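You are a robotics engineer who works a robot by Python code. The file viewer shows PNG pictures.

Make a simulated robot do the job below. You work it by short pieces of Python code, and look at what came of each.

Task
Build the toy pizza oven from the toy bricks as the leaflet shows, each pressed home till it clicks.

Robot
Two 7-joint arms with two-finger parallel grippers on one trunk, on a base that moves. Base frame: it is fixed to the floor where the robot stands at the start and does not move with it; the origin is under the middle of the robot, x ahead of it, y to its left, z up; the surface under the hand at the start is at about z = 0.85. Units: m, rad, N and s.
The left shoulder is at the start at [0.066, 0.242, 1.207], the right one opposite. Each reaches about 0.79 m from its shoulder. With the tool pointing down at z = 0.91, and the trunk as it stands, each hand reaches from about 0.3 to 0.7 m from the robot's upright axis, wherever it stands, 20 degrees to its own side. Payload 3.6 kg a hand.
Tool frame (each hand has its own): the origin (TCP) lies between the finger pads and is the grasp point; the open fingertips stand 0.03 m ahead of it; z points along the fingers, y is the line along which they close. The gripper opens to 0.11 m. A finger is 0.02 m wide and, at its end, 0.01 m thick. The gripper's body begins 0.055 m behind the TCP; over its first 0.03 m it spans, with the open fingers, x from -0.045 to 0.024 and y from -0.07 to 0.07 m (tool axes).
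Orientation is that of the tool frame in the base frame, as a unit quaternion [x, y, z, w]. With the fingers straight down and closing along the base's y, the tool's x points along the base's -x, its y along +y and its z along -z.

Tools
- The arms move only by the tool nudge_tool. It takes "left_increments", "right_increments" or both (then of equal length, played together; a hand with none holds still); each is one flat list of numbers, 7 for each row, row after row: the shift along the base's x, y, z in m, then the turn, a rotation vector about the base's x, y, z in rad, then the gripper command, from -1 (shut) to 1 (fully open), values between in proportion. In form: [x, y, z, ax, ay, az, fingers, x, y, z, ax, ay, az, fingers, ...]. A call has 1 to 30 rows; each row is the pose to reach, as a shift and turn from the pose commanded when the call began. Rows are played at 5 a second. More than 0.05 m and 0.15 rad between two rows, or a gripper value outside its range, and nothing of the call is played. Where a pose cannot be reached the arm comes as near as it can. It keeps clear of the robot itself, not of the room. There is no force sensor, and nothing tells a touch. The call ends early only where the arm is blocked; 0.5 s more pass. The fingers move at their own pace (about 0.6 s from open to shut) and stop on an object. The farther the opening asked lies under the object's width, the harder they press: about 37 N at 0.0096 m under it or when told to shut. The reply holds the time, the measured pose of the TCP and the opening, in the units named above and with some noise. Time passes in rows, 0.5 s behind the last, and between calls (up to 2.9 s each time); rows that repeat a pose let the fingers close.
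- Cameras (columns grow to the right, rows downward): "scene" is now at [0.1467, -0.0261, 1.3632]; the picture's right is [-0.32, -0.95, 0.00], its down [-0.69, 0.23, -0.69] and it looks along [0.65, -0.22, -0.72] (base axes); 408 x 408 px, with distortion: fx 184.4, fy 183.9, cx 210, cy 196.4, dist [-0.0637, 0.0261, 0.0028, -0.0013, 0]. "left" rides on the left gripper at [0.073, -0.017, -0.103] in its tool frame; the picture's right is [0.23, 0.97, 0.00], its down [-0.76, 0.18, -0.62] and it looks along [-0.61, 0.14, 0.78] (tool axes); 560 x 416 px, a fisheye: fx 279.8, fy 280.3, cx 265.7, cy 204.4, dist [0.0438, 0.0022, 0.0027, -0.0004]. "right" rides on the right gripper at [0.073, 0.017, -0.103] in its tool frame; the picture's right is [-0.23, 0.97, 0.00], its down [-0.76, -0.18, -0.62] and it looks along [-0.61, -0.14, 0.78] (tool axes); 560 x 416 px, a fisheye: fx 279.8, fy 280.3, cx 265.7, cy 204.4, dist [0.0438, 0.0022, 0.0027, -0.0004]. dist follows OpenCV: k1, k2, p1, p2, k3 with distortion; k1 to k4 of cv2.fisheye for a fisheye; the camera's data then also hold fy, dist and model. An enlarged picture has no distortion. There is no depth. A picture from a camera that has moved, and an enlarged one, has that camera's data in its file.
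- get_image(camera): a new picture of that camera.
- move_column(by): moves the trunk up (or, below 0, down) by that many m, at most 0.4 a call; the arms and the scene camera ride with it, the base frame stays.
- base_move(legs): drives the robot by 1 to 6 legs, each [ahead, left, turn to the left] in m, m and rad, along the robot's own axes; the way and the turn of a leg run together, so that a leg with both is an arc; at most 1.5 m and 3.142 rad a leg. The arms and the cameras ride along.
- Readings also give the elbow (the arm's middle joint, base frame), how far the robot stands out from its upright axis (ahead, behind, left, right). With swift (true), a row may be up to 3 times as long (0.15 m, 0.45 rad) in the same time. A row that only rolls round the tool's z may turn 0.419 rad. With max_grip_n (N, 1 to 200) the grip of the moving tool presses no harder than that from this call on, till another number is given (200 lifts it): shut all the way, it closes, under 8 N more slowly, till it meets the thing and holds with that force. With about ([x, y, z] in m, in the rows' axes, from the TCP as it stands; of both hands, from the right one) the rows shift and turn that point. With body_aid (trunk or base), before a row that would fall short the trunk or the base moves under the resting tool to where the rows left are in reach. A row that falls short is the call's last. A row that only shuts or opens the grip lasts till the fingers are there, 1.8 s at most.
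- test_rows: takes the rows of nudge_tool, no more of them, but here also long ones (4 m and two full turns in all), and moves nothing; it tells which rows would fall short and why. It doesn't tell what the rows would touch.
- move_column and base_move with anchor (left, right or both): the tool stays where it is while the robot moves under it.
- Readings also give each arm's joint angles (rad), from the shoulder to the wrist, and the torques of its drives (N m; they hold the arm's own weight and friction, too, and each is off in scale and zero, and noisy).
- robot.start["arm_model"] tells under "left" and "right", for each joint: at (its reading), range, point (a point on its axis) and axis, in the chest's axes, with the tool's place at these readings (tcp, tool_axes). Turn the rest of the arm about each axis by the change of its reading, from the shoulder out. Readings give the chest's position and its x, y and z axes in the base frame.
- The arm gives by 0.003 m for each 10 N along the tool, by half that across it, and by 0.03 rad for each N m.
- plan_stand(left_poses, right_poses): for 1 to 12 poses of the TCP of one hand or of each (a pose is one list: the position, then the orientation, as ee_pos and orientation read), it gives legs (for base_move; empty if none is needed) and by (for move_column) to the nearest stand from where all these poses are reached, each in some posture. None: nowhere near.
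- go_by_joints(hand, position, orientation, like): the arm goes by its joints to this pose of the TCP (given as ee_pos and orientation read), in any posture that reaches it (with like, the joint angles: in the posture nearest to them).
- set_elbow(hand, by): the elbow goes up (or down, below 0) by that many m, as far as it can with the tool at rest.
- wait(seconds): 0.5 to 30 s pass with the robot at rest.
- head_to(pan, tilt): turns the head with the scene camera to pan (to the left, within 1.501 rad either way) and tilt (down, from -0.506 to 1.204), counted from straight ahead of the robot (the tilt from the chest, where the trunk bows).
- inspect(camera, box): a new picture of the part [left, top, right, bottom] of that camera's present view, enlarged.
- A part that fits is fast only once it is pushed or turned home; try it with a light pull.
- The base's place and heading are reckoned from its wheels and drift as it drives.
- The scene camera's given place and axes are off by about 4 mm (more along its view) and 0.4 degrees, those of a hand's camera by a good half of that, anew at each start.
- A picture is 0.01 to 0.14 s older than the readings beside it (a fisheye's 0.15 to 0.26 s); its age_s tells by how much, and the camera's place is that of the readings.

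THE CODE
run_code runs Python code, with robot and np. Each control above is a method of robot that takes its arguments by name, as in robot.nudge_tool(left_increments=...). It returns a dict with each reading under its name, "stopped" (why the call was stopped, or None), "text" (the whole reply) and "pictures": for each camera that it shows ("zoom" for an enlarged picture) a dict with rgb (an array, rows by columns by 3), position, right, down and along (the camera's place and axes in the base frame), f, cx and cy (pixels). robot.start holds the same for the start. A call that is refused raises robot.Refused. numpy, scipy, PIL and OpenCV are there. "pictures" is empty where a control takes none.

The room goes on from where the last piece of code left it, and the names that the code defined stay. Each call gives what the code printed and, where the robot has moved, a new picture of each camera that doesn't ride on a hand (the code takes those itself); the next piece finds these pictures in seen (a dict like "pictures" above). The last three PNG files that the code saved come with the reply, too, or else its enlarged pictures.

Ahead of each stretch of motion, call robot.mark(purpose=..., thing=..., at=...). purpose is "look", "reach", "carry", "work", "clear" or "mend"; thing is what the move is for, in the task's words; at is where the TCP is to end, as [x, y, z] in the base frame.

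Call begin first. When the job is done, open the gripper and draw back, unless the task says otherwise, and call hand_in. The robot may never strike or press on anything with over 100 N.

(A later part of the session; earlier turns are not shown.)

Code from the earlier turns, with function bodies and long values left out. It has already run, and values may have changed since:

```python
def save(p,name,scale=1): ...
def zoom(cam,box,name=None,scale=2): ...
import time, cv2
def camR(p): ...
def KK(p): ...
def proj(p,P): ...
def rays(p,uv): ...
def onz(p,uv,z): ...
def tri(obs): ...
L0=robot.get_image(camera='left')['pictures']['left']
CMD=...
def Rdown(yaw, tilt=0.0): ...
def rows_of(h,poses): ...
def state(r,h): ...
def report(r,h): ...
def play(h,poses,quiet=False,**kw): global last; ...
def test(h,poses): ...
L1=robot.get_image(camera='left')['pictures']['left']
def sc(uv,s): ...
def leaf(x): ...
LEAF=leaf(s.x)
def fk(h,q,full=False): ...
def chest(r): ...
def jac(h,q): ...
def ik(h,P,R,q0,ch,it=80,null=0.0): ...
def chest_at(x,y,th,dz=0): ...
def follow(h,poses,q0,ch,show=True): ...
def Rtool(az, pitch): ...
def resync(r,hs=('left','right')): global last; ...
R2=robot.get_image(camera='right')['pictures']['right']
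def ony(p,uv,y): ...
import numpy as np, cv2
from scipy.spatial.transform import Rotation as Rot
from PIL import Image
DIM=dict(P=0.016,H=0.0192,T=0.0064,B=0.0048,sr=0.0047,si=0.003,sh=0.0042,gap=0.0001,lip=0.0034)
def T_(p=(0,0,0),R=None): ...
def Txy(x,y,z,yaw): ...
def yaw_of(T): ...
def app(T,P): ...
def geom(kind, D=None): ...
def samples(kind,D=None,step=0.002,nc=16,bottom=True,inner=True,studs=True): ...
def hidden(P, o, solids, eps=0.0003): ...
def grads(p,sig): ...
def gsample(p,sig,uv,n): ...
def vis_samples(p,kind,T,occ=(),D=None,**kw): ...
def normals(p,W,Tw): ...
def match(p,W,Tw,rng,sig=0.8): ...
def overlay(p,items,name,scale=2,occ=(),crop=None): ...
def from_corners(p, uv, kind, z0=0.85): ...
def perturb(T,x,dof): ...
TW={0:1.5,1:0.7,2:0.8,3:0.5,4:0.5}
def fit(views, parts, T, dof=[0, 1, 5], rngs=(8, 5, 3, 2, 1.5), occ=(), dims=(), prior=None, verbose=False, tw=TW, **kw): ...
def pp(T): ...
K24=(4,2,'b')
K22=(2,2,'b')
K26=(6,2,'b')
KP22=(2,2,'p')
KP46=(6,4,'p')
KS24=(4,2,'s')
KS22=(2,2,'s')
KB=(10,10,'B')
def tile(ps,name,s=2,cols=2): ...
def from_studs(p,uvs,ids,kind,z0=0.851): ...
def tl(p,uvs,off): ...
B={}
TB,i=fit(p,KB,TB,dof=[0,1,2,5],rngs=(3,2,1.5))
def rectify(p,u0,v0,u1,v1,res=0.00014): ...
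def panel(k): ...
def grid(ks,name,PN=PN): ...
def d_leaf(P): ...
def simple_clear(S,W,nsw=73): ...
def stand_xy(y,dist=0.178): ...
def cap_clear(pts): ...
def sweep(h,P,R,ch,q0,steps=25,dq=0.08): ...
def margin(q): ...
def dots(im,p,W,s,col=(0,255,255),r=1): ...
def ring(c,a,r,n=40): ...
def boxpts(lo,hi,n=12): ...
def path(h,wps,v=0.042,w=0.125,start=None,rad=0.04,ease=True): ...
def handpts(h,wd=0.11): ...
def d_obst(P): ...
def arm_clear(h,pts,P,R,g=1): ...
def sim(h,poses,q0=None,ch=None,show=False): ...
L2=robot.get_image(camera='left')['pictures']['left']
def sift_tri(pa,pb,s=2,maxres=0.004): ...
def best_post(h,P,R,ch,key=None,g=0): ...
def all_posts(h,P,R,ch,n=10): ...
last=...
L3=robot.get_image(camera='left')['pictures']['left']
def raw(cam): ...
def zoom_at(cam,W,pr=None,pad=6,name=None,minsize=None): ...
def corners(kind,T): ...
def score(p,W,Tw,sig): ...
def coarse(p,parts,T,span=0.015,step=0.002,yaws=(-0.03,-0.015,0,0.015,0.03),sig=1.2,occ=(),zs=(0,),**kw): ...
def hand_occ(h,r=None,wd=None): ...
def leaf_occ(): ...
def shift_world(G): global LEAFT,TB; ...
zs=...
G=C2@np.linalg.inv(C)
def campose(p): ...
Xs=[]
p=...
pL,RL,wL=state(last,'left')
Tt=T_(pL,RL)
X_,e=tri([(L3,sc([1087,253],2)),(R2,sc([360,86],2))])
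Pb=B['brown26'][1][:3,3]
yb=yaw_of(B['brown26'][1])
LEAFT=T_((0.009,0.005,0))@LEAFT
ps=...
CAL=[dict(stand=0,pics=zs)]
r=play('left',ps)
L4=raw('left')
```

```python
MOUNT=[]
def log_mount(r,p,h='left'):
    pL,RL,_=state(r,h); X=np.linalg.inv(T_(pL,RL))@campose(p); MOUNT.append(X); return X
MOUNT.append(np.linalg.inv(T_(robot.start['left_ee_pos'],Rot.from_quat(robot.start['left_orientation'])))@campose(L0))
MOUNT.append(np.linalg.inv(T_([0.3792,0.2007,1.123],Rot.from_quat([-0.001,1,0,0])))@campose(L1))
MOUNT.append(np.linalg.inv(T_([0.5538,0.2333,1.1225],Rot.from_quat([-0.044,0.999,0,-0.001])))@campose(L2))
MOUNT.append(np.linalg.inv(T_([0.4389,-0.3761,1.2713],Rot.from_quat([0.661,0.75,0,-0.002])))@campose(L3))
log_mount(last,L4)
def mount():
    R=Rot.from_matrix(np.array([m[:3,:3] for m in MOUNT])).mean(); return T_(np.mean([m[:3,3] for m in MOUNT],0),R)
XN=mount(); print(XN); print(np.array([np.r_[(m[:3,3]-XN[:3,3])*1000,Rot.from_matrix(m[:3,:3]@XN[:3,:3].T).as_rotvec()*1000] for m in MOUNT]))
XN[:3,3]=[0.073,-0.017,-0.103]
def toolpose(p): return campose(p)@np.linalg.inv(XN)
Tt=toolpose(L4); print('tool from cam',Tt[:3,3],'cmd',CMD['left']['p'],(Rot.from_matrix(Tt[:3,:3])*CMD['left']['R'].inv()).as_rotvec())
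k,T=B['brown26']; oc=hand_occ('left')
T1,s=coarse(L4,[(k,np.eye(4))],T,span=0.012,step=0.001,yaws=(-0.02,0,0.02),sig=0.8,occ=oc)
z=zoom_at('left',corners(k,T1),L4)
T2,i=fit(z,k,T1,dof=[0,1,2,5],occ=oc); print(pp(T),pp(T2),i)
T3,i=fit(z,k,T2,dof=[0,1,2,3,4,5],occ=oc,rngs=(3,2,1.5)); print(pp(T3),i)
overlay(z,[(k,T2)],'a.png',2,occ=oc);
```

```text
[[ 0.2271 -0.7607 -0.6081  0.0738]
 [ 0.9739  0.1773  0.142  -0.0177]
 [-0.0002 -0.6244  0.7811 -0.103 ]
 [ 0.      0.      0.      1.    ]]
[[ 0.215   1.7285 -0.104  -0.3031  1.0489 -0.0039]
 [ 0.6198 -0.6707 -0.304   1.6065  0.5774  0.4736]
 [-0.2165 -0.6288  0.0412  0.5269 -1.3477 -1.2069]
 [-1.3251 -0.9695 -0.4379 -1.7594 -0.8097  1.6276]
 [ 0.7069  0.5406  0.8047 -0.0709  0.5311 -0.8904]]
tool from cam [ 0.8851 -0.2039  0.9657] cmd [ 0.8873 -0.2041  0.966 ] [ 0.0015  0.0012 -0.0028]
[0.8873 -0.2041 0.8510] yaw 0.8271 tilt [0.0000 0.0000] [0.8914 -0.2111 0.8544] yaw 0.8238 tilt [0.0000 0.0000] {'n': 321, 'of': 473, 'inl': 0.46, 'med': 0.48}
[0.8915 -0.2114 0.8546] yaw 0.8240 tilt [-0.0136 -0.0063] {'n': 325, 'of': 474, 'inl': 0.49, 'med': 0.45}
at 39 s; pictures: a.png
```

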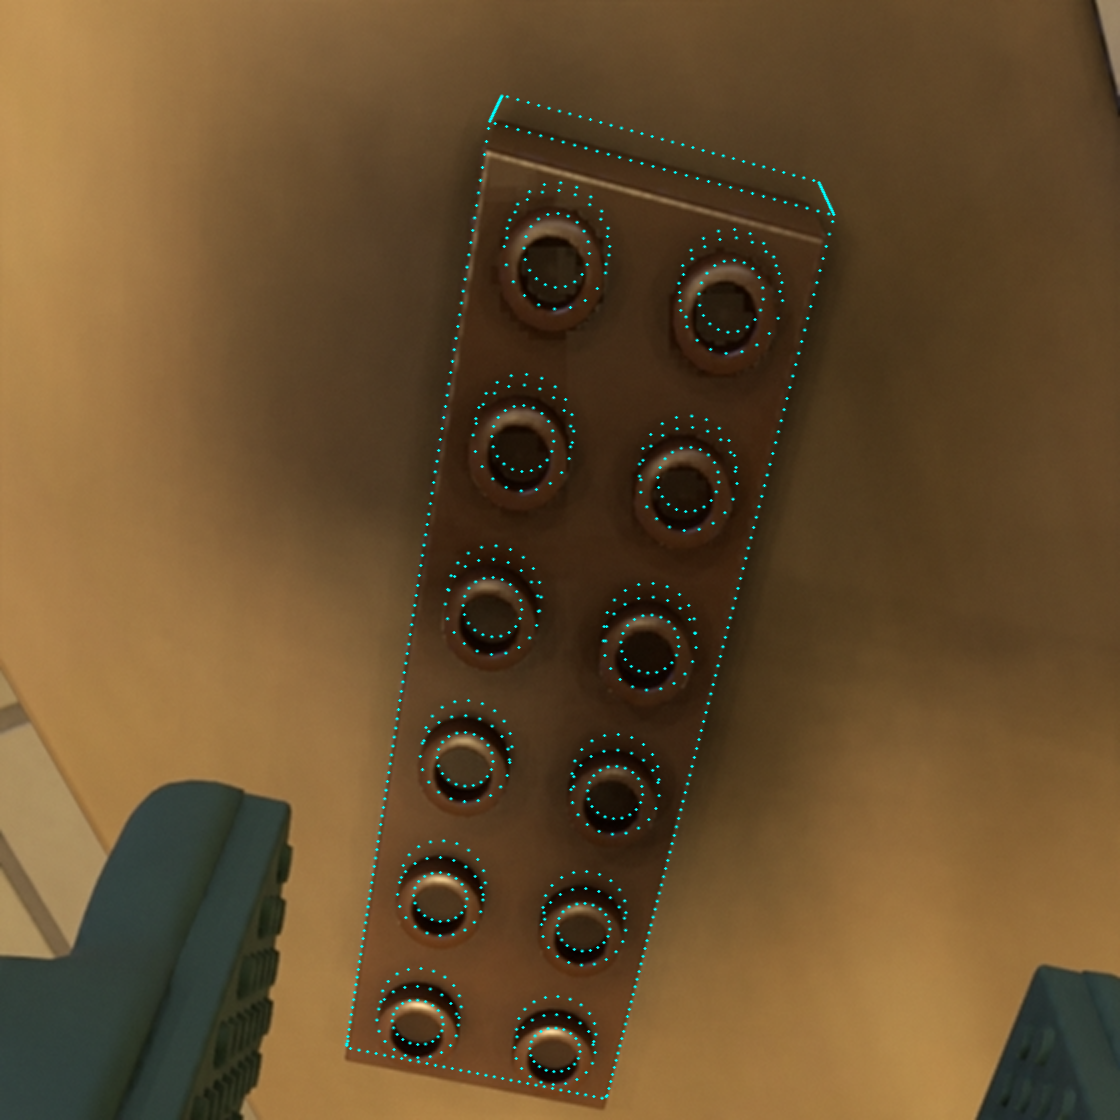

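```python
_samples_old=samples
def samples(kind,D=None,step=0.002,nc=16,bottom=True,inner=True,studs=True):
    D=D or DIM; P,Tt,Ty=_samples_old(kind,D,step,nc,bottom,inner,studs)
    if studs and inner:
        m=Ty==3; Q=P[m].copy(); Q[:,2]-=D.get('hd',0.004); P=np.r_[P,Q]; Tt=np.r_[Tt,Tt[m]]; Ty=np.r_[Ty,np.full(m.sum(),5)]
    return P,Tt,Ty
DIM['hd']=0.004; TW[5]=0.4
def vis_samples(p,kind,T,occ=(),D=None,**kw):
    P,Tt,Ty=samples(kind,D,**kw); W=app(T,P); o=np.array(p['position'])
    front=((W-o)@camR(p)[2])>0.02
    uv=proj(p,W); h,w=p['rgb'].shape[:2]
    ok=front&(uv[:,0]>3)&(uv[:,0]<w-4)&(uv[:,1]>3)&(uv[:,1]<h-4)
    P0=samples(kind,None,**kw)[0].copy(); m=Ty==5
    if m.any():
        ol=app(np.linalg.inv(T),o); d=ol-P0[m]; top=P0[m]+d*(DIM['hd']/d[:,2])[:,None]
        cen=P0[m]-DIM['si']*np.c_[Tt[m,1],-Tt[m,0],0*Tt[m,0]]
        ok[m]&=np.linalg.norm((top-cen)[:,:2],axis=1)<DIM['si']-0.0004; P0[m]=top
    idx=np.where(ok)[0]
    if len(idx): ok[idx]&=~hidden(app(T,P0[idx]),o,[(kind,T)]+list(occ))
    return P,Tt,Ty,ok
def model_pts(p,parts,T,occ=(),tw=TW,**kw):
    Ps=[];Ts=[];Ws=[]
    for k,(kind,Tl) in enumerate(parts):
        P,Tt,Ty,ok=vis_samples(p,kind,T@Tl,list(occ)+[(kk,T@tl) for j,(kk,tl) in enumerate(parts) if j!=k],**kw)
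        w=np.array([tw[t] for t in Ty]); ok&=w>0
        Ps.append(app(Tl,P[ok])); Ts.append(Tt[ok]@Tl[:3,:3].T); Ws.append(w[ok])
    return np.vstack(Ps),np.vstack(Ts),np.concatenate(Ws)
def gscore(views,parts,T,occ=(),sig=0.8,**kw):
    a=b=0
    for p in views:
        P,Tt,w=model_pts(p,parts,T,occ(p) if callable(occ) else occ,**kw)
        if len(P)==0: continue
        uv,n=normals(p,app(T,P),Tt@T[:3,:3].T); a+=(np.sqrt(gsample(p,sig,uv,n))*w).sum(); b+=w.sum()
    return a/max(b,1e-9)
def search(p,parts,T,span=0.003,step=0.0005,yaws=(0,),zs=(0,),sig=1.5,occ=(),K=4,**kw):
    P,Tt,w=model_pts(p,parts,T,occ,**kw)
    if len(P)>450: i=np.random.default_rng(0).choice(len(P),450,replace=False,p=w/w.sum()); P,Tt,w=P[i],Tt[i],np.sqrt(w[i])
    g=np.arange(-span,span+1e-9,step); D=np.array([[a,b,0] for a in g for b in g]); C=[]
    ray=T[:3,3]-np.array(p['position']); ray=ray/ray[2]
    for yw in yaws:
      for dz in zs:
        T1=perturb(T,[yw*100],[5]); T1[:3,3]+=ray*dz; W=app(T1,P); _,n=normals(p,W,Tt@T1[:3,:3].T)
        uv=proj(p,(W[None]+D[:,None]).reshape(-1,3)).reshape(len(D),-1,2)
        s=(np.sqrt(gsample(p,sig,uv,np.broadcast_to(n,uv.shape)))*w).sum(1)/w.sum()
        for k in np.argsort(-s)[:6]: T2=T1.copy(); T2[:3,3]+=D[k]; C.append((s[k],T2,np.r_[D[k][:2],dz*0.3,yw*0.03]))
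    C.sort(key=lambda c:-c[0]); out=[]
    for c in C:
        if all(np.linalg.norm(c[2]-o[2])>1.4*step for o in out): out.append(c)
        if len(out)>=K: break
    return [o[1] for o in out]
def fit2(views,parts,T,dof=[0,1,2,5],occ=(),span=0.003,step=0.0005,yaws=(-0.02,0,0.02),zs=(-0.003,0,0.003),K=4,prior=None,rngs=(5,3,2,1.5),**kw):
    if isinstance(views,dict): views=[views]
    if isinstance(parts,tuple): parts=[(parts,np.eye(4))]
    best=None
    for T1 in search(views[0],parts,T,span,step,yaws,zs,occ=occ,K=K,**kw):
        T2,i=fit(views,parts,T1,dof=dof,occ=occ,rngs=rngs,prior=prior,**kw)
        if T2 is None: continue
        i['score']=round(float(gscore(views,parts,T2,occ,**kw)),4)
        if best is None or i['score']>best[1]['score']: best=(T2,i)
    return best
t0=time.time(); T2,i=fit2(z,k,T1,occ=oc); print(pp(T2),i,time.time()-t0)
T3,i=fit(z,k,T2,dof=[0,1,2,3,4,5],occ=oc,rngs=(3,2,1.5)); print(pp(T3),i)
T4,i=fit(z,k,T3,dof=[0,1,2,3,4,5],occ=oc,rngs=(2,1.5,1.5),dims=['si','sh','hd','gap','sr']); print(pp(T4),i)
overlay(z,[(k,T2)],'a.png',2,occ=oc); zb26=z
```

```text
[0.8928 -0.2096 0.8538] yaw 0.8250 tilt [0.0000 0.0000] {'n': 468, 'of': 537, 'inl': 0.62, 'med': 0.47, 'score': 0.2639} 0.764441728591919
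[0.8929 -0.2097 0.8538] yaw 0.8247 tilt [0.0000 -0.0061] {'n': 502, 'of': 538, 'inl': 0.66, 'med': 0.4}
[0.8929 -0.2096 0.8537] yaw 0.8257 tilt [0.0018 -0.0016] {'n': 519, 'of': 537, 'inl': 0.81, 'med': 0.25, 'D': {'si': np.float64(3.0), 'sh': np.float64(3.78), 'hd': np.float64(3.36), 'gap': np.float64(0.23), 'sr': np.float64(4.74)}}
at 39 s; pictures: a.png
```

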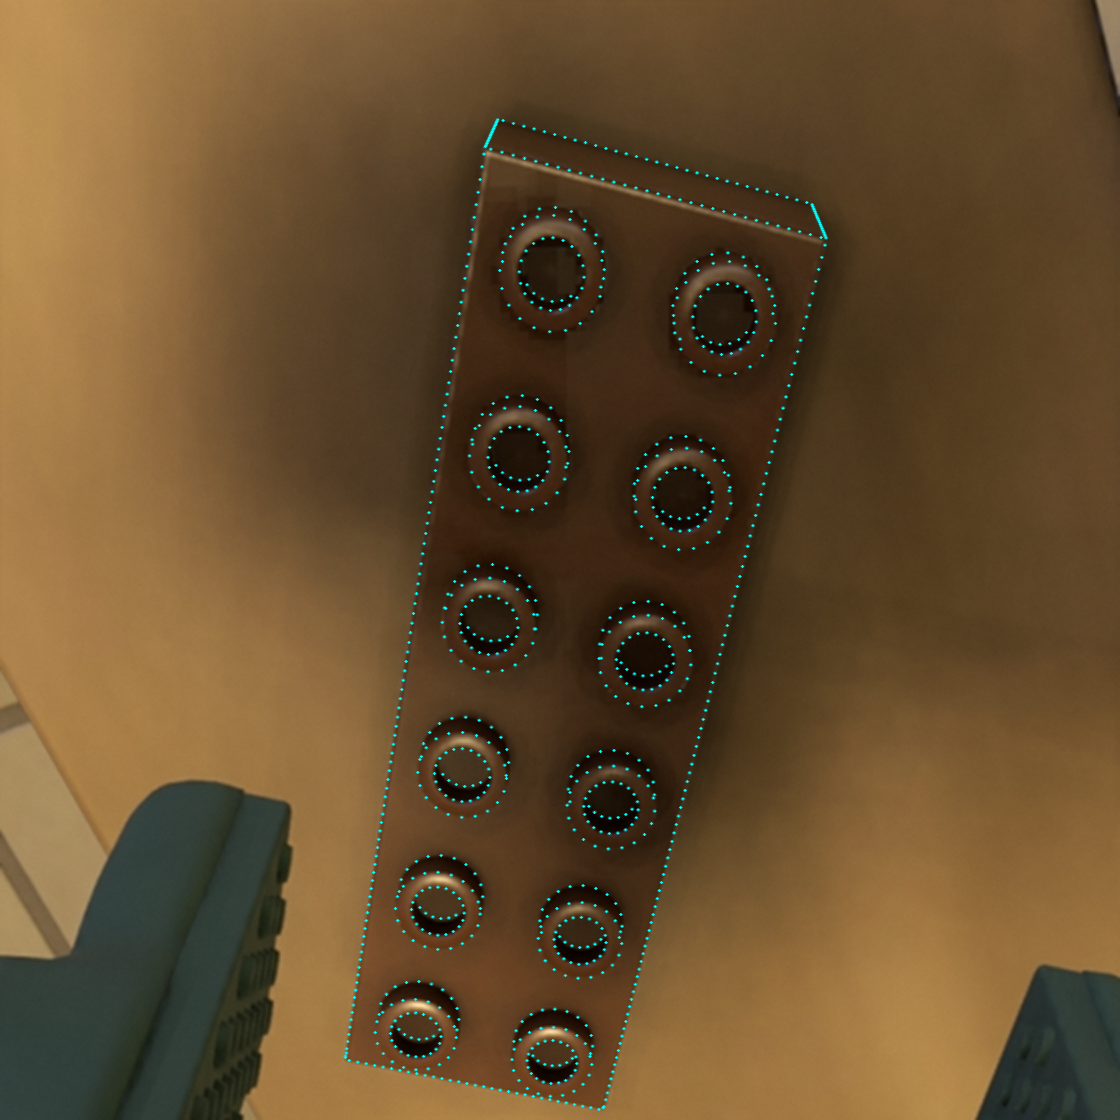

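```python
DIM.update(si=0.003,sh=0.00385,hd=0.0034,gap=0.00025,sr=0.00472)
def setcmd(p=None,h='left'):
    p=p or raw(h); Tt=toolpose(p); CMD[h].update(p=Tt[:3,3].copy(),R=Rot.from_matrix(Tt[:3,:3])); return Tt
setcmd(L4)
B['brown26']=(K26,T4); CAL[0]['pics'].append(zb26)
tgt=np.array([0.8929,-0.2096,0.889])
ps=path('left',[(tgt+[0,0,0.03],Rdown(0.825),None),(tgt,None,None)],v=0.025)
q=sim('left',ps); print(test('left',ps))
r=play('left',ps); print(r['left_joint angles'],r['left_elbow'])
L5=raw('left'); log_mount(r,L5); Tt=toolpose(L5); print(Tt[:3,3],(Rot.from_matrix(Tt[:3,:3])*CMD['left']['R'].inv()).as_rotvec())
oc=hand_occ('left'); z=zoom_at('left',corners(K26,T4),L5)
T5,i=fit2(z,K26,T4,occ=oc); print(pp(T5),i); overlay(z,[(K26,T5)],'a.png',2,occ=oc); CAL[0]['pics'].append(z)
```

```text
5 rows; least clearance (np.float64(0.034), 'fore', array([ 0.893, -0.21 ,  0.889])) joint margin 0.03 ik err 0.0001 end q [ 1.25  1.23 -2.42  0.91 -0.86  0.75 -1.8 ] elbow [ 0.736 -0.098  1.295]
every row is in reach
left t 40.4 pos [ 0.896  -0.2104  0.8897] err mm [ 3.1 -0.8  0.7] rot err [ 0.0029  0.0034 -0.0016] w 0.0548 stopped None
[1.171, 1.258, -2.248, 0.904, -1.007, 0.803, -1.765] [0.7371, -0.0902, 1.2927]
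[ 0.8935 -0.2106  0.8886] [0.002  0.0037 0.0001]
[0.8936 -0.2080 0.8507] yaw 0.8270 tilt [0.0018 -0.0016] {'n': 532, 'of': 560, 'inl': 0.75, 'med': 0.37, 'score': 0.2607}
at 40 s; pictures: scene, a.png
```

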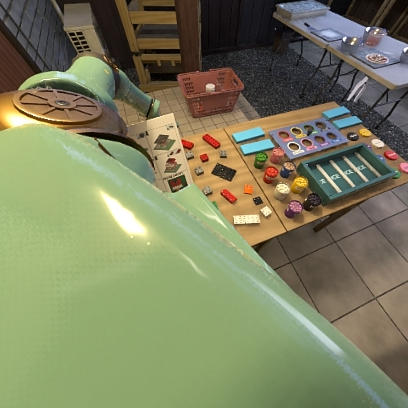

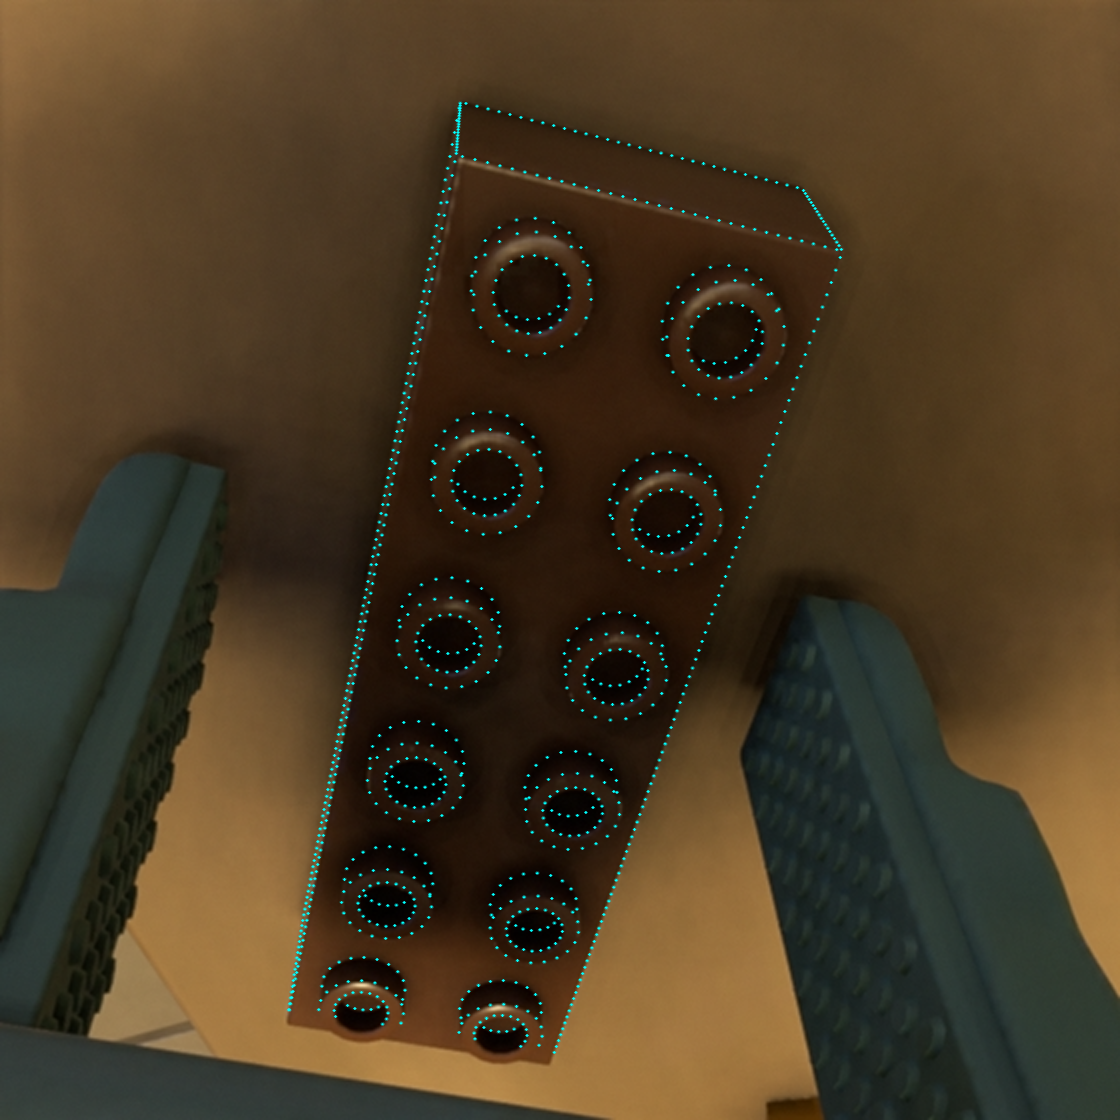

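```python
print('prev',L5['position'],z['position'],z['age_s'],L5['age_s'],'| L4',L4['position'],zb26['position'])
for k_ in range(3):
    r=robot.inspect(camera='left',box=[170,5,370,205]); z2=r['pictures']['zoom']
    T6,i=fit2(z2,K26,T5,occ=oc); print(r['taken'],z2['position'],z2['along'],z2['f'],pp(T6),i, pp(np.linalg.inv(campose(z2))@T6))
print(r['text'])
p=raw('left'); T7,i=fit(p,K26,T6,dof=[0,1,2,5],occ=oc,rngs=(1.5,1,1)); print('raw',pp(T7),i)
T7,i=fit(L4,K26,T4,dof=[0,1,2,5],rngs=(1.5,1,1)); print('raw L4',pp(T7),i)
```

```text
prev [ 0.8568 -0.276   0.9916] [ 0.8568 -0.276   0.9916] 0.226 0.226 | L4 [ 0.8481 -0.2692  1.0686] [ 0.8481 -0.2692  1.0686]
Traceback (most recent call last):
  File "code42", line 4, in <module>
    T6,i=fit2(z2,K26,T5,occ=oc); print(r['taken'],z2['position'],z2['along'],z2['f'],pp(T6),i, pp(np.linalg.inv(campose(z2))@T6))
                                       ~^^^^^^^^^
KeyError: 'taken'
at 40 s; pictures: 164_zoom.png
```

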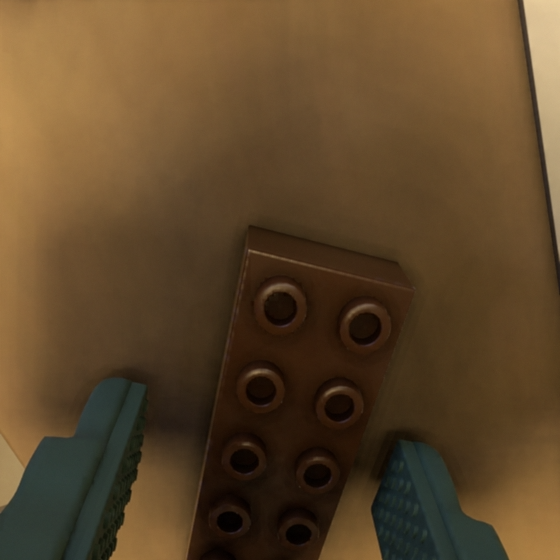

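```python
for k_ in range(2):
    z2=zoom_at('left',corners(K26,T4),pad=6+10*k_)
    T6,i=fit2(z2,K26,T5,occ=oc); print(z2['position'],z2['along'],z2['f'],z2['age_s'],pp(T6),i)
r=robot.get_image(camera='left'); print(r['text'],r['taken']); p=r['pictures']['left']
T7,i=fit(p,K26,T6,dof=[0,1,2,5],occ=oc,rngs=(1.5,1,1)); print('raw',pp(T7),i)
T7,i=fit(L4,K26,T4,dof=[0,1,2,5],rngs=(1.5,1,1)); print('raw L4',pp(T7),i)
overlay(z2,[(K26,T6)],'a.png',1,occ=oc);
```

```text
[ 0.8568 -0.276   0.9916] [ 0.3053  0.5446 -0.7811] 730.9 0.226 [0.8936 -0.2080 0.8508] yaw 0.8271 tilt [0.0018 -0.0016] {'n': 530, 'of': 560, 'inl': 0.75, 'med': 0.36, 'score': 0.2612}
[ 0.8568 -0.276   0.9916] [ 0.3053  0.5446 -0.7811] 647.4 0.226 [0.8935 -0.2080 0.8508] yaw 0.8269 tilt [0.0018 -0.0016] {'n': 532, 'of': 560, 'inl': 0.78, 'med': 0.36, 'score': 0.2543}
taken 
raw [0.8937 -0.2082 0.8506] yaw 0.8244 tilt [0.0018 -0.0016] {'n': 464, 'of': 561, 'inl': 0.75, 'med': 0.3}
raw L4 [0.8931 -0.2100 0.8534] yaw 0.8245 tilt [0.0018 -0.0016] {'n': 430, 'of': 536, 'inl': 0.69, 'med': 0.34}
at 40 s; pictures: a.png
```

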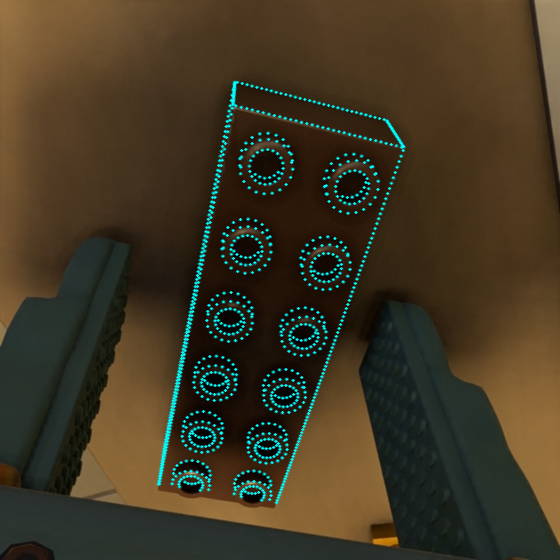

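```python
for k_ in range(2):
    r=robot.wait(seconds=0.5); last=r
    p=raw('left'); log_mount(r,p); z2=zoom_at('left',corners(K26,T4),p)
    T6,i=fit2(z2,K26,T5,occ=oc); print(r['t'],r['left_ee_pos'],toolpose(p)[:3,3],z2['along'],z2['age_s'],pp(T6),i)
overlay(z2,[(K26,T6)],'a.png',1,occ=oc);
```

```text
40.9 [0.896, -0.2104, 0.8892] [ 0.8935 -0.2106  0.8881] [ 0.3059  0.5445 -0.781 ] 0.237 [0.8934 -0.2076 0.8509] yaw 0.8274 tilt [0.0018 -0.0016] {'n': 526, 'of': 561, 'inl': 0.74, 'med': 0.37, 'score': 0.2627}
41.4 [0.896, -0.2105, 0.8892] [ 0.8934 -0.2106  0.8881] [ 0.3059  0.5444 -0.781 ] 0.249 [0.8934 -0.2074 0.8514] yaw 0.8279 tilt [0.0018 -0.0016] {'n': 525, 'of': 558, 'inl': 0.75, 'med': 0.36, 'score': 0.2505}
at 41 s; pictures: scene, a.png
```

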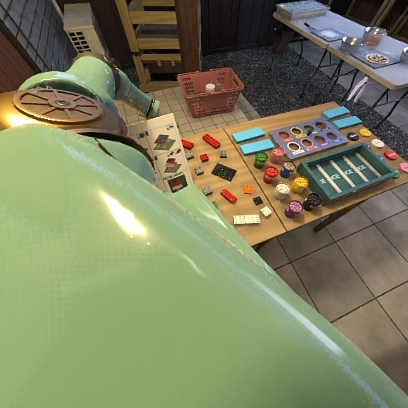

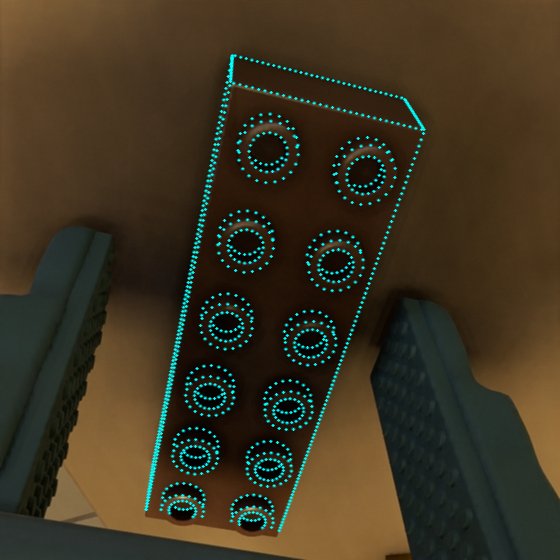

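```python
Tt=setcmd(p)
tg=np.array([0.8934,-0.2075,0.8885])+0.001*Tt[:3,1]
r=play('left',[(tg,Rdown(0.827),-0.1),(tg,Rdown(0.827),-0.2),(tg,Rdown(0.827),-1)]+[(tg,Rdown(0.827),-1)]*1)
p=raw('left'); log_mount(r,p); Tt=toolpose(p); oc=hand_occ('left'); z=zoom_at('left',corners(K26,T6),p)
T8,i=fit2(z,K26,T6,occ=oc,dof=[0,1,2,3,4,5]); print(pp(T8),i); HT=np.linalg.inv(Tt)@T8; print(HT); overlay(z,[(K26,T8)],'a.png',2,occ=oc); print(r['left_joint torques'])
```

```text
left t 42.9 pos [ 0.8954 -0.2075  0.8901] err mm [ 2.7347 -0.6784  1.5966] rot err [ 0.0026 -0.001   0.0009] w 0.0302 stopped None
[0.8937 -0.2090 0.8521] yaw 0.8281 tilt [-0.0041 -0.0075] {'n': 443, 'of': 472, 'inl': 0.72, 'med': 0.38, 'score': 0.2389}
[[-1.     -0.0004  0.0011  0.0002]
 [-0.0004  1.      0.0077 -0.0009]
 [-0.0011  0.0077 -1.      0.0371]
 [ 0.      0.      0.      1.    ]]
[6.72, 9.92, 2.12, -4.21, 0.02, -0.11, -0.01]
at 43 s; pictures: scene, a.png
```

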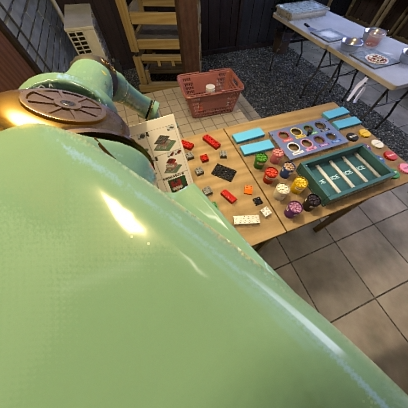

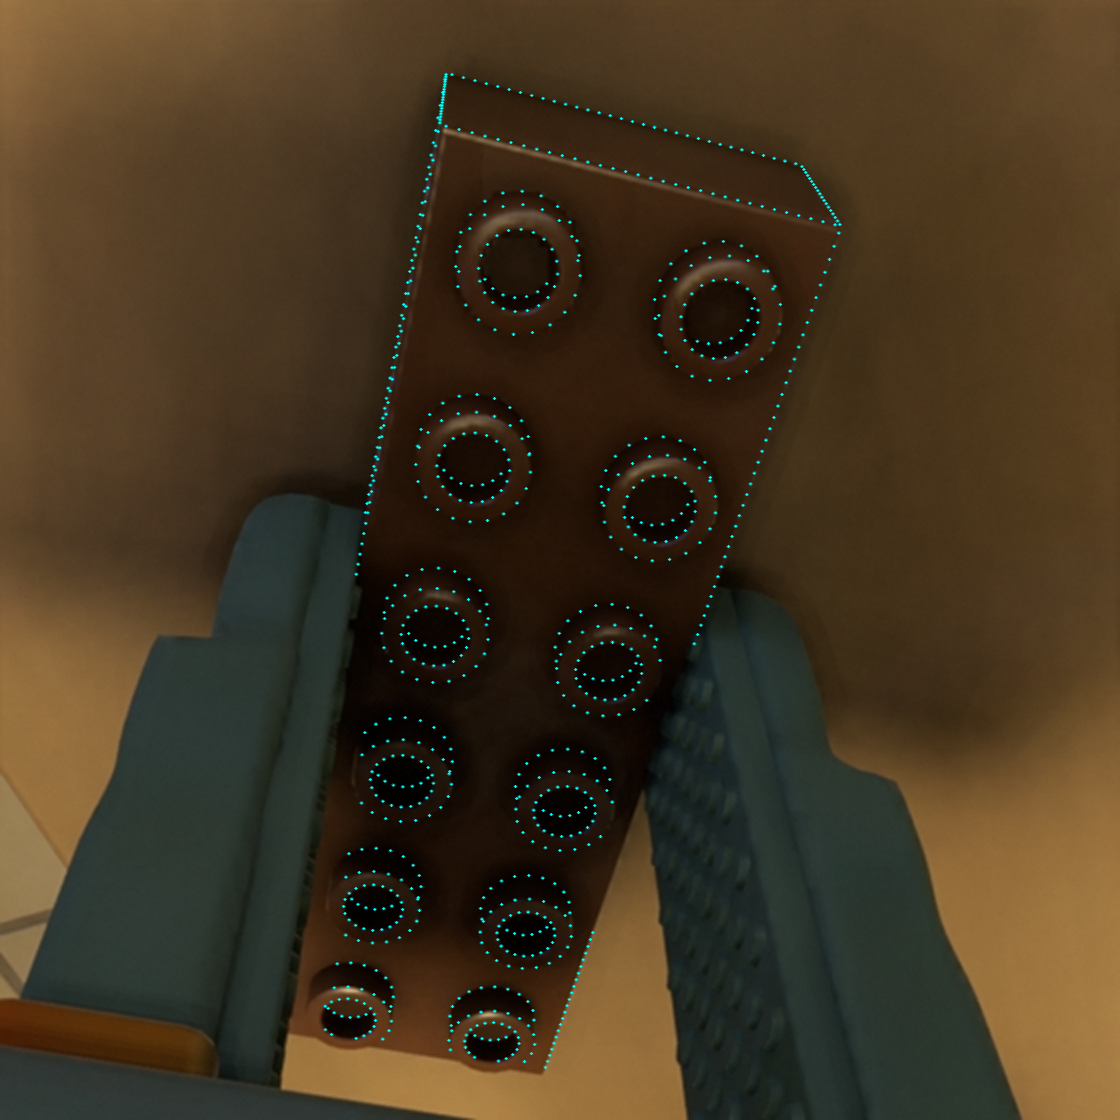

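```python
H_,T_h=0.0192,0.0064
def slot(col,row,z,yaw=0): return Txy((col-5)*0.016,(row-5)*0.016,DIM['B']+z,yaw)
z3=H_+T_h; z4=z3+H_
SLOT=dict(brown26=(K26,slot(4,5,0)),gFL=(K22,slot(2,2,0)),gFR=(K22,slot(6,2,0)),gBL=(K22,slot(2,8,0)),gBR=(K22,slot(6,8,0)),
 pF=(KP46,slot(4,3,H_)),pB=(KP46,slot(4,7,H_)),yellow=(KP22,slot(4,2,z3)),orange=(KS22,slot(4,6,z3)),
 rL=(K24,slot(2,5,z3,np.pi/2)),rR=(K24,slot(6,5,z3,np.pi/2)),red26=(K26,slot(4,8,z3)),white26=(K26,slot(4,4,z4)),
 sL=(KS24,slot(2,7,z4,-np.pi/2)),sR=(KS24,slot(6,7,z4,np.pi/2)),rM=(K24,slot(4,7,z4,np.pi/2)),
 gC=(K22,slot(4,8,z4+H_)),white22=(K22,slot(4,8,z4+2*H_)),blk22=(KP22,slot(4,8,z4+3*H_)),brown24=(K24,slot(9,3,0,np.pi/2)))
BUILT=[]
def built_parts(): return [(KB,np.eye(4))]+[SLOT[n] for n in BUILT]
def slot_pose(name,HT,yaw_hint,TB_=None):
    """tool pose that seats the held brick; the brick's symmetry is chosen nearest to yaw_hint"""
    kind,Tl=SLOT[name]; Tw=(TB if TB_ is None else TB_)@Tl
    syms=[0] if kind[2]=='s' else ([0,1,2,3] if kind[0]==kind[1] else [0,2])
    c=[(Tw@Txy(0,0,0,s*np.pi/2)) for s in syms]
    Tb=min(c,key=lambda t:(Rot.from_matrix((t@np.linalg.inv(HT))[:3,:3])*Rdown(yaw_hint).inv()).magnitude())
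    return Tb@np.linalg.inv(HT),Tb
def tyaw(R): return yaw_of(T_((0,0,0),R*Rdown(0).inv()))
setcmd(p); c=CMD['left']['p'].copy()
Tg,Tb=slot_pose('brown26',HT,1.38); print(Tg[:3,3],tyaw(Rot.from_matrix(Tg[:3,:3])))
Rg=Rdown(tyaw(Rot.from_matrix(Tg[:3,:3])))
ps=path('left',[(c+[0.002,0,0.09],None,None,0.05),([0.875,-0.35,1.02],Rdown(1.2),None,0.06),([0.70,-0.38,1.01],Rg,None,0.08),(Tg[:3,3]+[0.02,-0.04,0.05],None,None,0.03),(Tg[:3,3]+[0,0,0.025],None,None)])
q=sim('left',ps,show=True); print(test('left',ps))
```

```text
[ 0.4751 -0.1748  0.892 ] 1.3810669864074554
[ 0.894 -0.208  0.914] [ 1.21  1.34 -2.18  1.   -1.19  0.84 -1.68] 0.0 elbow [ 0.74 -0.07  1.31] 0.047 fore
[ 0.894 -0.211  0.955] [ 1.41  1.45 -2.21  1.13 -1.41  0.96 -1.59] 0.0001 elbow [ 0.75 -0.05  1.33] 0.06 hand
[ 0.891 -0.237  0.985] [ 1.52  1.46 -2.19  1.16 -1.55  1.09 -1.48] 0.0001 elbow [ 0.75 -0.05  1.34] 0.048 hand
[ 0.886 -0.276  0.999] [ 1.55  1.37 -2.17  1.1  -1.57  1.16 -1.37] 0.0 elbow [ 0.75 -0.07  1.34] 0.043 hand
[ 0.877 -0.315  1.01 ] [ 1.56  1.28 -2.16  1.03 -1.56  1.21 -1.26] 0.0 elbow [ 0.74 -0.1   1.34] 0.048 hand
[ 0.853 -0.346  1.016] [ 1.59  1.22 -2.16  1.06 -1.59  1.23 -1.08] 0.0 elbow [ 0.74 -0.12  1.34] 0.036 hand
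[ 0.815 -0.36   1.017] [ 1.63  1.22 -2.17  1.21 -1.67  1.22 -0.85] 0.0 elbow [ 0.74 -0.12  1.35] 0.04 hand
[ 0.774 -0.367  1.014] [ 1.66  1.22 -2.19  1.35 -1.75  1.2  -0.64] 0.0 elbow [ 0.74 -0.12  1.35] 0.057 hand
[ 0.733 -0.369  1.01 ] [ 1.67  1.21 -2.2   1.49 -1.82  1.18 -0.43] 0.0 elbow [ 0.73 -0.12  1.35] 0.07 hand
[ 0.693 -0.361  1.004] [ 1.67  1.21 -2.21  1.63 -1.9   1.16 -0.23] 0.0 elbow [ 0.73 -0.12  1.35] 0.07 hand
[ 0.657 -0.344  0.995] [ 1.66  1.22 -2.22  1.78 -2.    1.14 -0.04] 0.0 elbow [ 0.74 -0.12  1.35] 0.06 hand
[ 0.625 -0.32   0.985] [ 1.63  1.24 -2.25  1.91 -2.11  1.12  0.13] 0.0 elbow [ 0.74 -0.11  1.35] 0.045 hand
[ 0.594 -0.295  0.975] [ 1.6   1.23 -2.27  2.03 -2.24  1.11  0.3 ] 0.0 elbow [ 0.74 -0.11  1.34] 0.049 hand
[ 0.563 -0.269  0.965] [ 1.54  1.21 -2.28  2.13 -2.37  1.11  0.47] 0.0 elbow [ 0.73 -0.12  1.33] 0.069 hand
[ 0.532 -0.244  0.954] [ 1.47  1.16 -2.3   2.21 -2.52  1.13  0.65] 0.0 elbow [ 0.73 -0.13  1.32] 0.093 hand
[ 0.502 -0.218  0.943] [ 1.39  1.1  -2.3   2.28 -2.68  1.17  0.83] 0.0 elbow [ 0.72 -0.14  1.31] 0.116 hand
[ 0.482 -0.188  0.925] [ 1.28  1.04 -2.32  2.31 -2.85  1.2   0.97] 0.0 elbow [ 0.71 -0.15  1.29] 0.113 elb
[ 0.475 -0.175  0.917] [ 1.36  0.95 -2.47  2.3  -2.86  1.13  1.13] 0.0043 elbow [ 0.7  -0.18  1.29] 0.12 elb
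18 rows; least clearance (np.float64(0.036), 'hand', array([ 0.853, -0.346,  1.016])) joint margin 0.00 ik err 0.0043 end q [ 1.36  0.95 -2.47  2.3  -2.86  1.13  1.13] elbow [ 0.701 -0.179  1.29 ]
left hand would fall short: row 18 (row 18: joint 3, 5 at its end (1 is at the shoulder); short by 0.008 m and 0.0 rad; another posture of the arm reaches the last pose; with body_aid the robot looks for a place from which the rows are in reach)
at 43 s; pictures: scene
```

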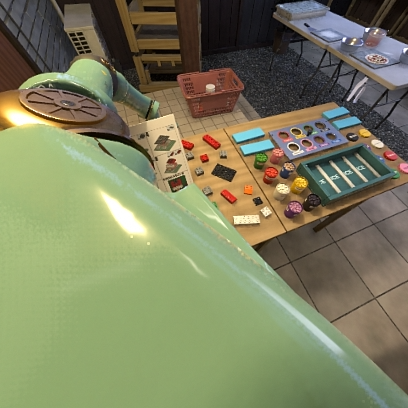

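```python
def families(h,P,R,ch,n=24):
    fams=[]; g=np.random.default_rng(1)
    for k in range(n):
        s=np.array([g.uniform(-0.9,2.5),g.uniform(0.2,2.2),g.uniform(-2,2),g.uniform(1,2.3),g.uniform(-2.5,2.5),g.uniform(-2,2),g.uniform(-2,2)])
        q,e,pts=ik(h,P,R,s,ch,it=60)
        if e>1e-3: continue
        if any(np.abs(q-o[0]).max()<0.3 for f in fams for o in f): continue
        fams.append(sweep(h,P,R,ch,q,steps=45,dq=0.12))
    return fams
ch=chest(last)
for P,R in [([0.475,-0.175,0.90],Rdown(1.38))]:
    for f in families('left',P,R,ch):
        print('family',len(f))
        for q,pts in f[::max(1,len(f)//7)]: print('  ',q.round(2),pts[3].round(2),round(margin(q),2),round(arm_clear('left',pts,np.array(P),R)[0],3))
```

```text
family 39
   [ 1.35  0.87 -2.54  2.25  0.8  -1.08 -1.31] [ 0.69 -0.2   1.28] 0.02 0.086
   [ 1.05  1.05 -2.16  2.25  0.89 -1.24 -1.52] [ 0.71 -0.13  1.25] 0.26 0.086
   [ 0.69  1.12 -1.73  2.25  0.94 -1.37 -1.67] [ 0.71 -0.09  1.23] 0.26 0.081
   [ 0.31  1.11 -1.3   2.25  0.98 -1.49 -1.78] [ 0.71 -0.04  1.2 ] 0.26 0.071
   [-0.05  1.01 -0.87  2.25  1.   -1.62 -1.92] [0.69 0.   1.18] 0.26 0.075
   [-0.34  0.79 -0.48  2.25  1.   -1.81 -2.11] [0.64 0.06 1.14] 0.26 0.086
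   [-0.48  0.43 -0.18  2.25  0.94 -2.   -2.39] [0.55 0.11 1.1 ] 0.26 0.086
   [-0.51  0.05  0.04  2.25  0.79 -2.11 -2.74] [0.44 0.11 1.08] 0.26 0.086
family 2
   [ 2.97  2.2   2.43  2.25  1.   -1.69 -1.99] [0.67 0.02 1.16] 0.0 0.083
   [ 2.91  2.24  2.51  2.25  1.   -1.73 -2.02] [0.66 0.04 1.15] 0.06 0.086
at 43 s; pictures: none, as the robot has not moved
```

```python
def jline(h,qa,qb,ch=None,n=25,g=-0.4):
    ch=ch or chest(last); cp,cR=ch; out=[]
    for s in np.linspace(0,1,n):
        P,Rm,J,pts=jac(h,qa+(qb-qa)*s); P=cp+cR@P; R=Rot.from_matrix(cR@Rm); out.append((P,R,arm_clear(h,cp+pts@cR.T,P,R,g)))
    return out
psA=path('left',[(c+[0.002,0,0.09],None,None,0.05),([0.875,-0.355,1.02],Rdown(1.2),None,0.06),([0.68,-0.38,1.01],Rg,None)])
qa=sim('left',psA)
Pe=Tg[:3,3]+[0.02,-0.04,0.06]
qb,e,pts=ik('left',Pe,Rg,[1.1,1.1,-2.1,2.25,0.95,-1.24,-1.6],ch); print(qb.round(2),e,pts[3].round(2))
for P,R,cl in jline('left',qa,qb,n=13): print(P.round(3),R.as_matrix()[:,2].round(2),round(cl[0],3),cl[1])
st=dict(p=Pe,R=Rg,g=-1)
q1=sim('left',path('left',[(Tg[:3,3]+[0,0,0.025],None,None),(Tg[:3,3]+[0,0,-0.015],None,None)],start=st),qb)
st=dict(p=Tg[:3,3]+[0,0,0.05],R=Rg,g=0)
for n in ('g4','g3','g2','g1','blkR','red24','red26'):
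    P=B[n][1][:3,3]+[0,0,0.038]; y0=yaw_of(B[n][1])
    for yw in [y0+k*np.pi/2 for k in range(-1,5)]:
        if not 0.5<yw<4.6: continue
        print(n,round(yw,2),end=' '); sim('left',path('left',[([0.6,-0.36,0.97],Rdown((1.38+yw)/2),0),(P+[0,-0.03,0.08],Rdown(yw),0),(P,None,None)],start=st),q1)
```

```text
11 rows; least clearance (np.float64(0.039), 'hand', array([ 0.856, -0.347,  1.016])) joint margin 0.36 ik err 0.0001 end q [ 1.67  1.15 -2.2   1.61 -1.89  1.18 -0.19] elbow [ 0.729 -0.14   1.354]
[ 1.22  1.15 -2.09  2.32  1.15 -1.3  -1.69] 3.556133268711116e-05 [ 0.73 -0.12  1.29]
[ 0.68 -0.38  1.01] [-0. -0. -1.] 0.091 hand
[ 0.619 -0.385  1.003] [-0.23 -0.08 -0.97] 0.107 hand
[ 0.565 -0.391  1.007] [-0.42 -0.16 -0.89] 0.104 fore
[ 0.522 -0.399  1.017] [-0.56 -0.27 -0.79] 0.108 fore
[ 0.492 -0.408  1.028] [-0.62 -0.38 -0.68] 0.11 wrist
[ 0.476 -0.416  1.035] [-0.62 -0.49 -0.61] 0.116 elb
[ 0.47  -0.419  1.034] [-0.57 -0.58 -0.58] 0.113 elb
[ 0.473 -0.415  1.025] [-0.47 -0.64 -0.61] 0.111 elb
[ 0.479 -0.399  1.008] [-0.36 -0.63 -0.69] 0.11 elb
[ 0.486 -0.37   0.987] [-0.25 -0.56 -0.79] 0.11 elb
[ 0.491 -0.327  0.967] [-0.15 -0.42 -0.89] 0.111 elb
[ 0.494 -0.274  0.954] [-0.07 -0.23 -0.97] 0.112 elb
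[ 0.495 -0.215  0.952] [-0. -0. -1.] 0.113 elb
4 rows; least clearance (np.float64(0.091), 'elb', array([ 0.475, -0.175,  0.877])) joint margin 0.19 ik err 0.0000 end q [ 0.99  1.01 -2.14  2.17  0.85 -1.19 -1.54] elbow [ 0.704 -0.137  1.24 ]
g4 1.46 9 rows; least clearance (np.float64(0.013), 'hand', array([ 0.587, -0.279,  0.889])) joint margin 0.17 ik err 0.0000 end q [ 1.21  1.13 -2.09  1.85  1.29 -0.95 -2.14] elbow [ 0.723 -0.13   1.287]
g4 3.03 16 rows; least clearance (np.float64(0.012), 'hand', array([ 0.587, -0.279,  0.889])) joint margin 0.16 ik err 0.0000 end q [ 1.16  1.14 -2.02  1.85  1.29 -0.98 -0.58] elbow [ 0.723 -0.125  1.282]
g3 1.5 11 rows; least clearance (np.float64(0.006), 'hand', array([ 0.694, -0.3  ,  0.889])) joint margin 0.16 ik err 0.0000 end q [ 1.22  1.2  -2.05  1.55  1.61 -0.85 -2.64] elbow [ 0.731 -0.112  1.296]
g3 3.07 16 rows; least clearance (np.float64(-0.001), 'hand', array([ 0.694, -0.3  ,  0.889])) joint margin 0.16 ik err 0.0000 end q [ 1.18  1.21 -2.    1.55  1.6  -0.87 -1.07] elbow [ 0.731 -0.109  1.294]
g2 1.04 12 rows; least clearance (np.float64(0.045), 'elb', array([ 0.72 , -0.462,  0.944])) joint margin 0.00 ik err 0.0481 end q [ 0.91  0.9  -1.35  1.11  1.49 -1.27 -3.  ] elbow [ 0.687 -0.179  1.25 ]
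g2 2.61 13 rows; least clearance (np.float64(0.063), 'elb', array([ 0.721, -0.442,  0.889])) joint margin 0.17 ik err 0.0001 end q [ 1.15  0.77 -1.85  0.78  2.07 -1.08 -1.95] elbow [ 0.66  -0.215  1.247]
g2 4.19 25 rows; least clearance (np.float64(0.062), 'elb', array([ 0.721, -0.442,  0.889])) joint margin 0.14 ik err 0.0001 end q [ 1.15  0.77 -1.83  0.78  2.06 -1.09 -0.38] elbow [ 0.66  -0.214  1.247]
g1 1.46 13 rows; least clearance (np.float64(-0.034), 'fore', array([ 0.791, -0.307,  0.889])) joint margin 0.00 ik err 0.0101 end q [ 0.36  1.11 -0.72  1.22  1.57 -1.31 -3.  ] elbow [ 0.714 -0.062  1.219]
g1 3.03 16 rows; least clearance (np.float64(-0.022), 'fore', array([ 0.791, -0.307,  0.889])) joint margin 0.16 ik err 0.0001 end q [ 1.13  1.18 -1.94  1.17  1.98 -0.88 -1.63] elbow [ 0.728 -0.114  1.285]
blkR 0.56 11 rows; least clearance (np.float64(0.061), 'elb', array([ 0.627, -0.403,  0.967])) joint margin 0.00 ik err 0.0413 end q [ 1.55  0.79 -2.57  1.55  1.39 -0.63 -3.  ] elbow [ 0.674 -0.228  1.324]
blkR 2.13 11 rows; least clearance (np.float64(0.07), 'hand', array([ 0.638, -0.392,  0.889])) joint margin 0.16 ik err 0.0000 end q [ 1.22  0.93 -1.97  1.36  1.72 -0.98 -1.93] elbow [ 0.693 -0.184  1.273]
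blkR 3.7 21 rows; least clearance (np.float64(0.059), 'hand', array([ 0.638, -0.392,  0.889])) joint margin 0.15 ik err 0.0000 end q [ 1.2   0.94 -1.93  1.36  1.71 -1.   -0.35] elbow [ 0.693 -0.182  1.27 ]
red24 0.56 15 rows; least clearance (np.float64(0.002), 'fore', array([ 0.861, -0.326,  0.889])) joint margin 0.00 ik err 0.1709 end q [ 0.23  0.6   0.37  1.41  1.61 -2.86 -3.  ] elbow [ 0.669 -0.103  1.165]
red24 2.14 15 rows; least clearance (np.float64(0.005), 'fore', array([ 0.861, -0.326,  0.889])) joint margin 0.06 ik err 0.0001 end q [ 1.02  0.98 -1.82  0.59  2.35 -1.06 -2.94] elbow [ 0.699 -0.154  1.246]
red24 3.71 22 rows; least clearance (np.float64(0.004), 'fore', array([ 0.861, -0.326,  0.889])) joint margin 0.15 ik err 0.0001 end q [ 1.01  0.98 -1.8   0.59  2.33 -1.06 -1.37] elbow [ 0.699 -0.154  1.245]
red26 1.78 14 rows; least clearance (np.float64(0.031), 'fore', array([ 0.821, -0.439,  0.889])) joint margin 0.00 ik err 0.0270 end q [ 0.91  0.72 -0.98  0.46  1.57 -1.29 -3.  ] elbow [ 0.648 -0.203  1.212]
red26 3.35 19 rows; least clearance (np.float64(0.05), 'fore', array([ 0.821, -0.439,  0.889])) joint margin 0.10 ik err 0.0285 end q [ 1.19  0.72 -2.33  0.43  2.77 -1.02 -1.71] elbow [ 0.623 -0.227  1.208]
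at 43 s; pictures: none, as the robot has not moved
```

```python
robot.mark(purpose='carry',thing='brown 2x6 brick',at=list(Tg[:3,3]))
print(test('left',psA))
r=play('left',psA); print(r['left_joint angles'],r['left_elbow'])
qa=np.array(r['left_joint angles']); ch=chest(r)
Pe=Tg[:3,3]+[0.0,-0.0,0.045]
qb,e,pts=ik('left',Pe,Rg,[0.9,1.1,-1.9,2.25,0.95,-1.3,-1.6],ch); print(qb.round(2),e,pts[3].round(2))
for P,R,cl in jline('left',qa,qb,n=9): print(P.round(3),R.as_matrix()[:,2].round(2),round(cl[0],3),cl[1])
p=raw('left'); log_mount(r,p); save(p,'a.png',2)
```

```text
every row is in reach
left t 45.6 pos [ 0.6776 -0.3783  1.0133] err mm [-2.4  1.7  3.3] rot err [ 0.001  -0.0044 -0.0016] w 0.0302 stopped None
[1.564, 1.187, -2.028, 1.632, -1.981, 1.272, -0.208] [0.731, -0.1334, 1.3405]
[ 0.92  1.16 -1.92  2.37  1.01 -1.4  -1.58] 5.30746309378186e-06 [ 0.72 -0.1   1.26]
[ 0.676 -0.379  1.014] [ 0.01  0.   -1.  ] 0.091 hand
[ 0.582 -0.382  1.001] [-0.34 -0.11 -0.93] 0.103 fore
[ 0.506 -0.387  1.01 ] [-0.58 -0.24 -0.78] 0.108 wrist
[ 0.462 -0.394  1.024] [-0.67 -0.41 -0.61] 0.102 elb
[ 0.446 -0.398  1.024] [-0.61 -0.57 -0.55] 0.098 elb
[ 0.45  -0.383  1.004] [-0.46 -0.64 -0.61] 0.096 elb
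[ 0.461 -0.34   0.971] [-0.28 -0.57 -0.77] 0.097 elb
[ 0.47  -0.267  0.943] [-0.13 -0.34 -0.93] 0.099 elb
[ 0.475 -0.175  0.937] [-0. -0. -1.] 0.099 elb
at 46 s; pictures: scene, a.png
```

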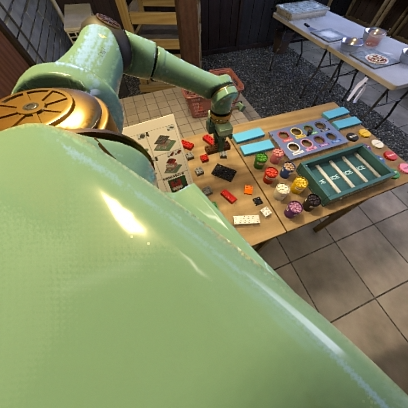

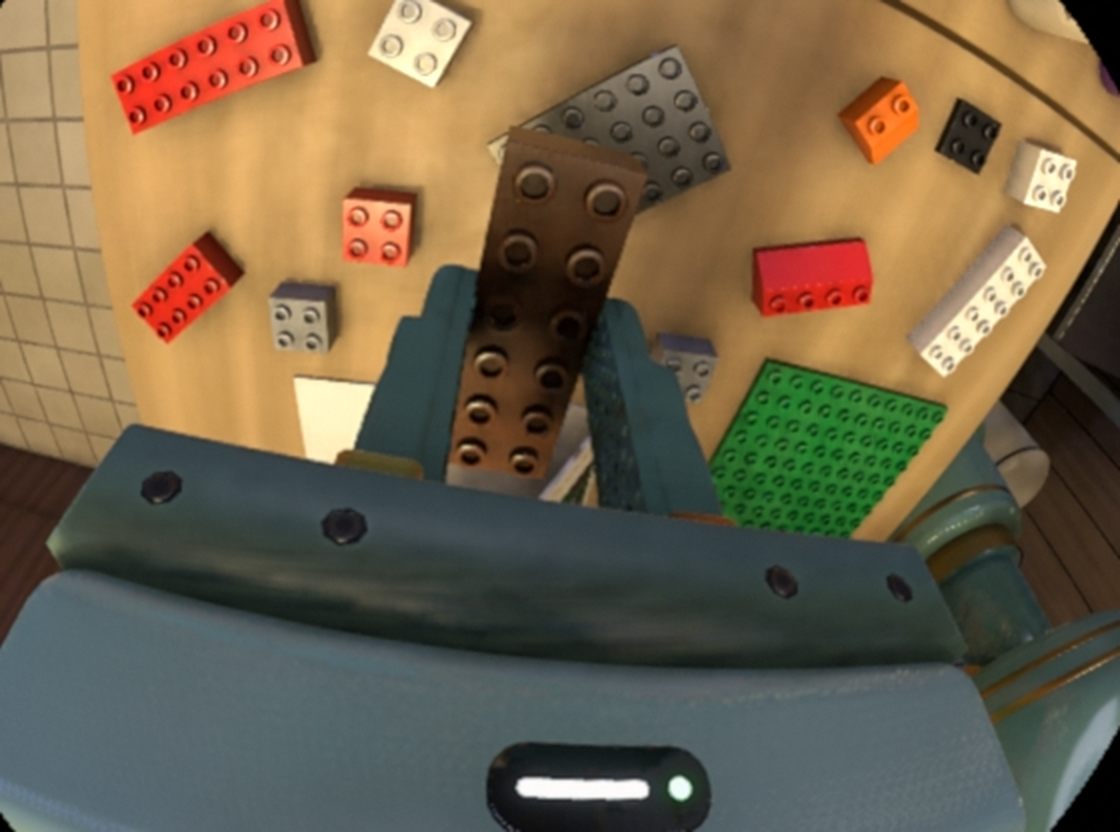

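```python
print(toolpose(p)[:3,3])
V1={}
for n in ('red26','red24','g1','red22','slopeR','orange','blk22','white22','white26'):
    V1[n]=zoom_at('left',corners(*B[n]),p,pad=10)
V1['base']=zoom_at('left',corners(KB,TB),p,pad=0)
robot.mark(purpose='carry',thing='brown 2x6 brick',at=list(Tg[:3,3]))
Pe=Tg[:3,3]+[0.0,-0.0,0.035]
r=robot.go_by_joints(hand='left',position=list(Pe),orientation=list(Rg.as_quat()),like=list(qb)); print(r['text']); resync(r,('left',))
p=raw('left'); log_mount(r,p); save(p,'a.png',2)
```

```text
[ 0.6757 -0.3801  1.012 ]
Traceback (most recent call last):
  File "code50", line 8, in <module>
    r=robot.go_by_joints(hand='left',position=list(Pe),orientation=list(Rg.as_quat()),like=list(qb)); print(r['text']); resync(r,('left',))
Refused: it found no way there; nothing moved
at 46 s; pictures: scene, 194_zoom.png, 195_zoom.png, 196_zoom.png
```

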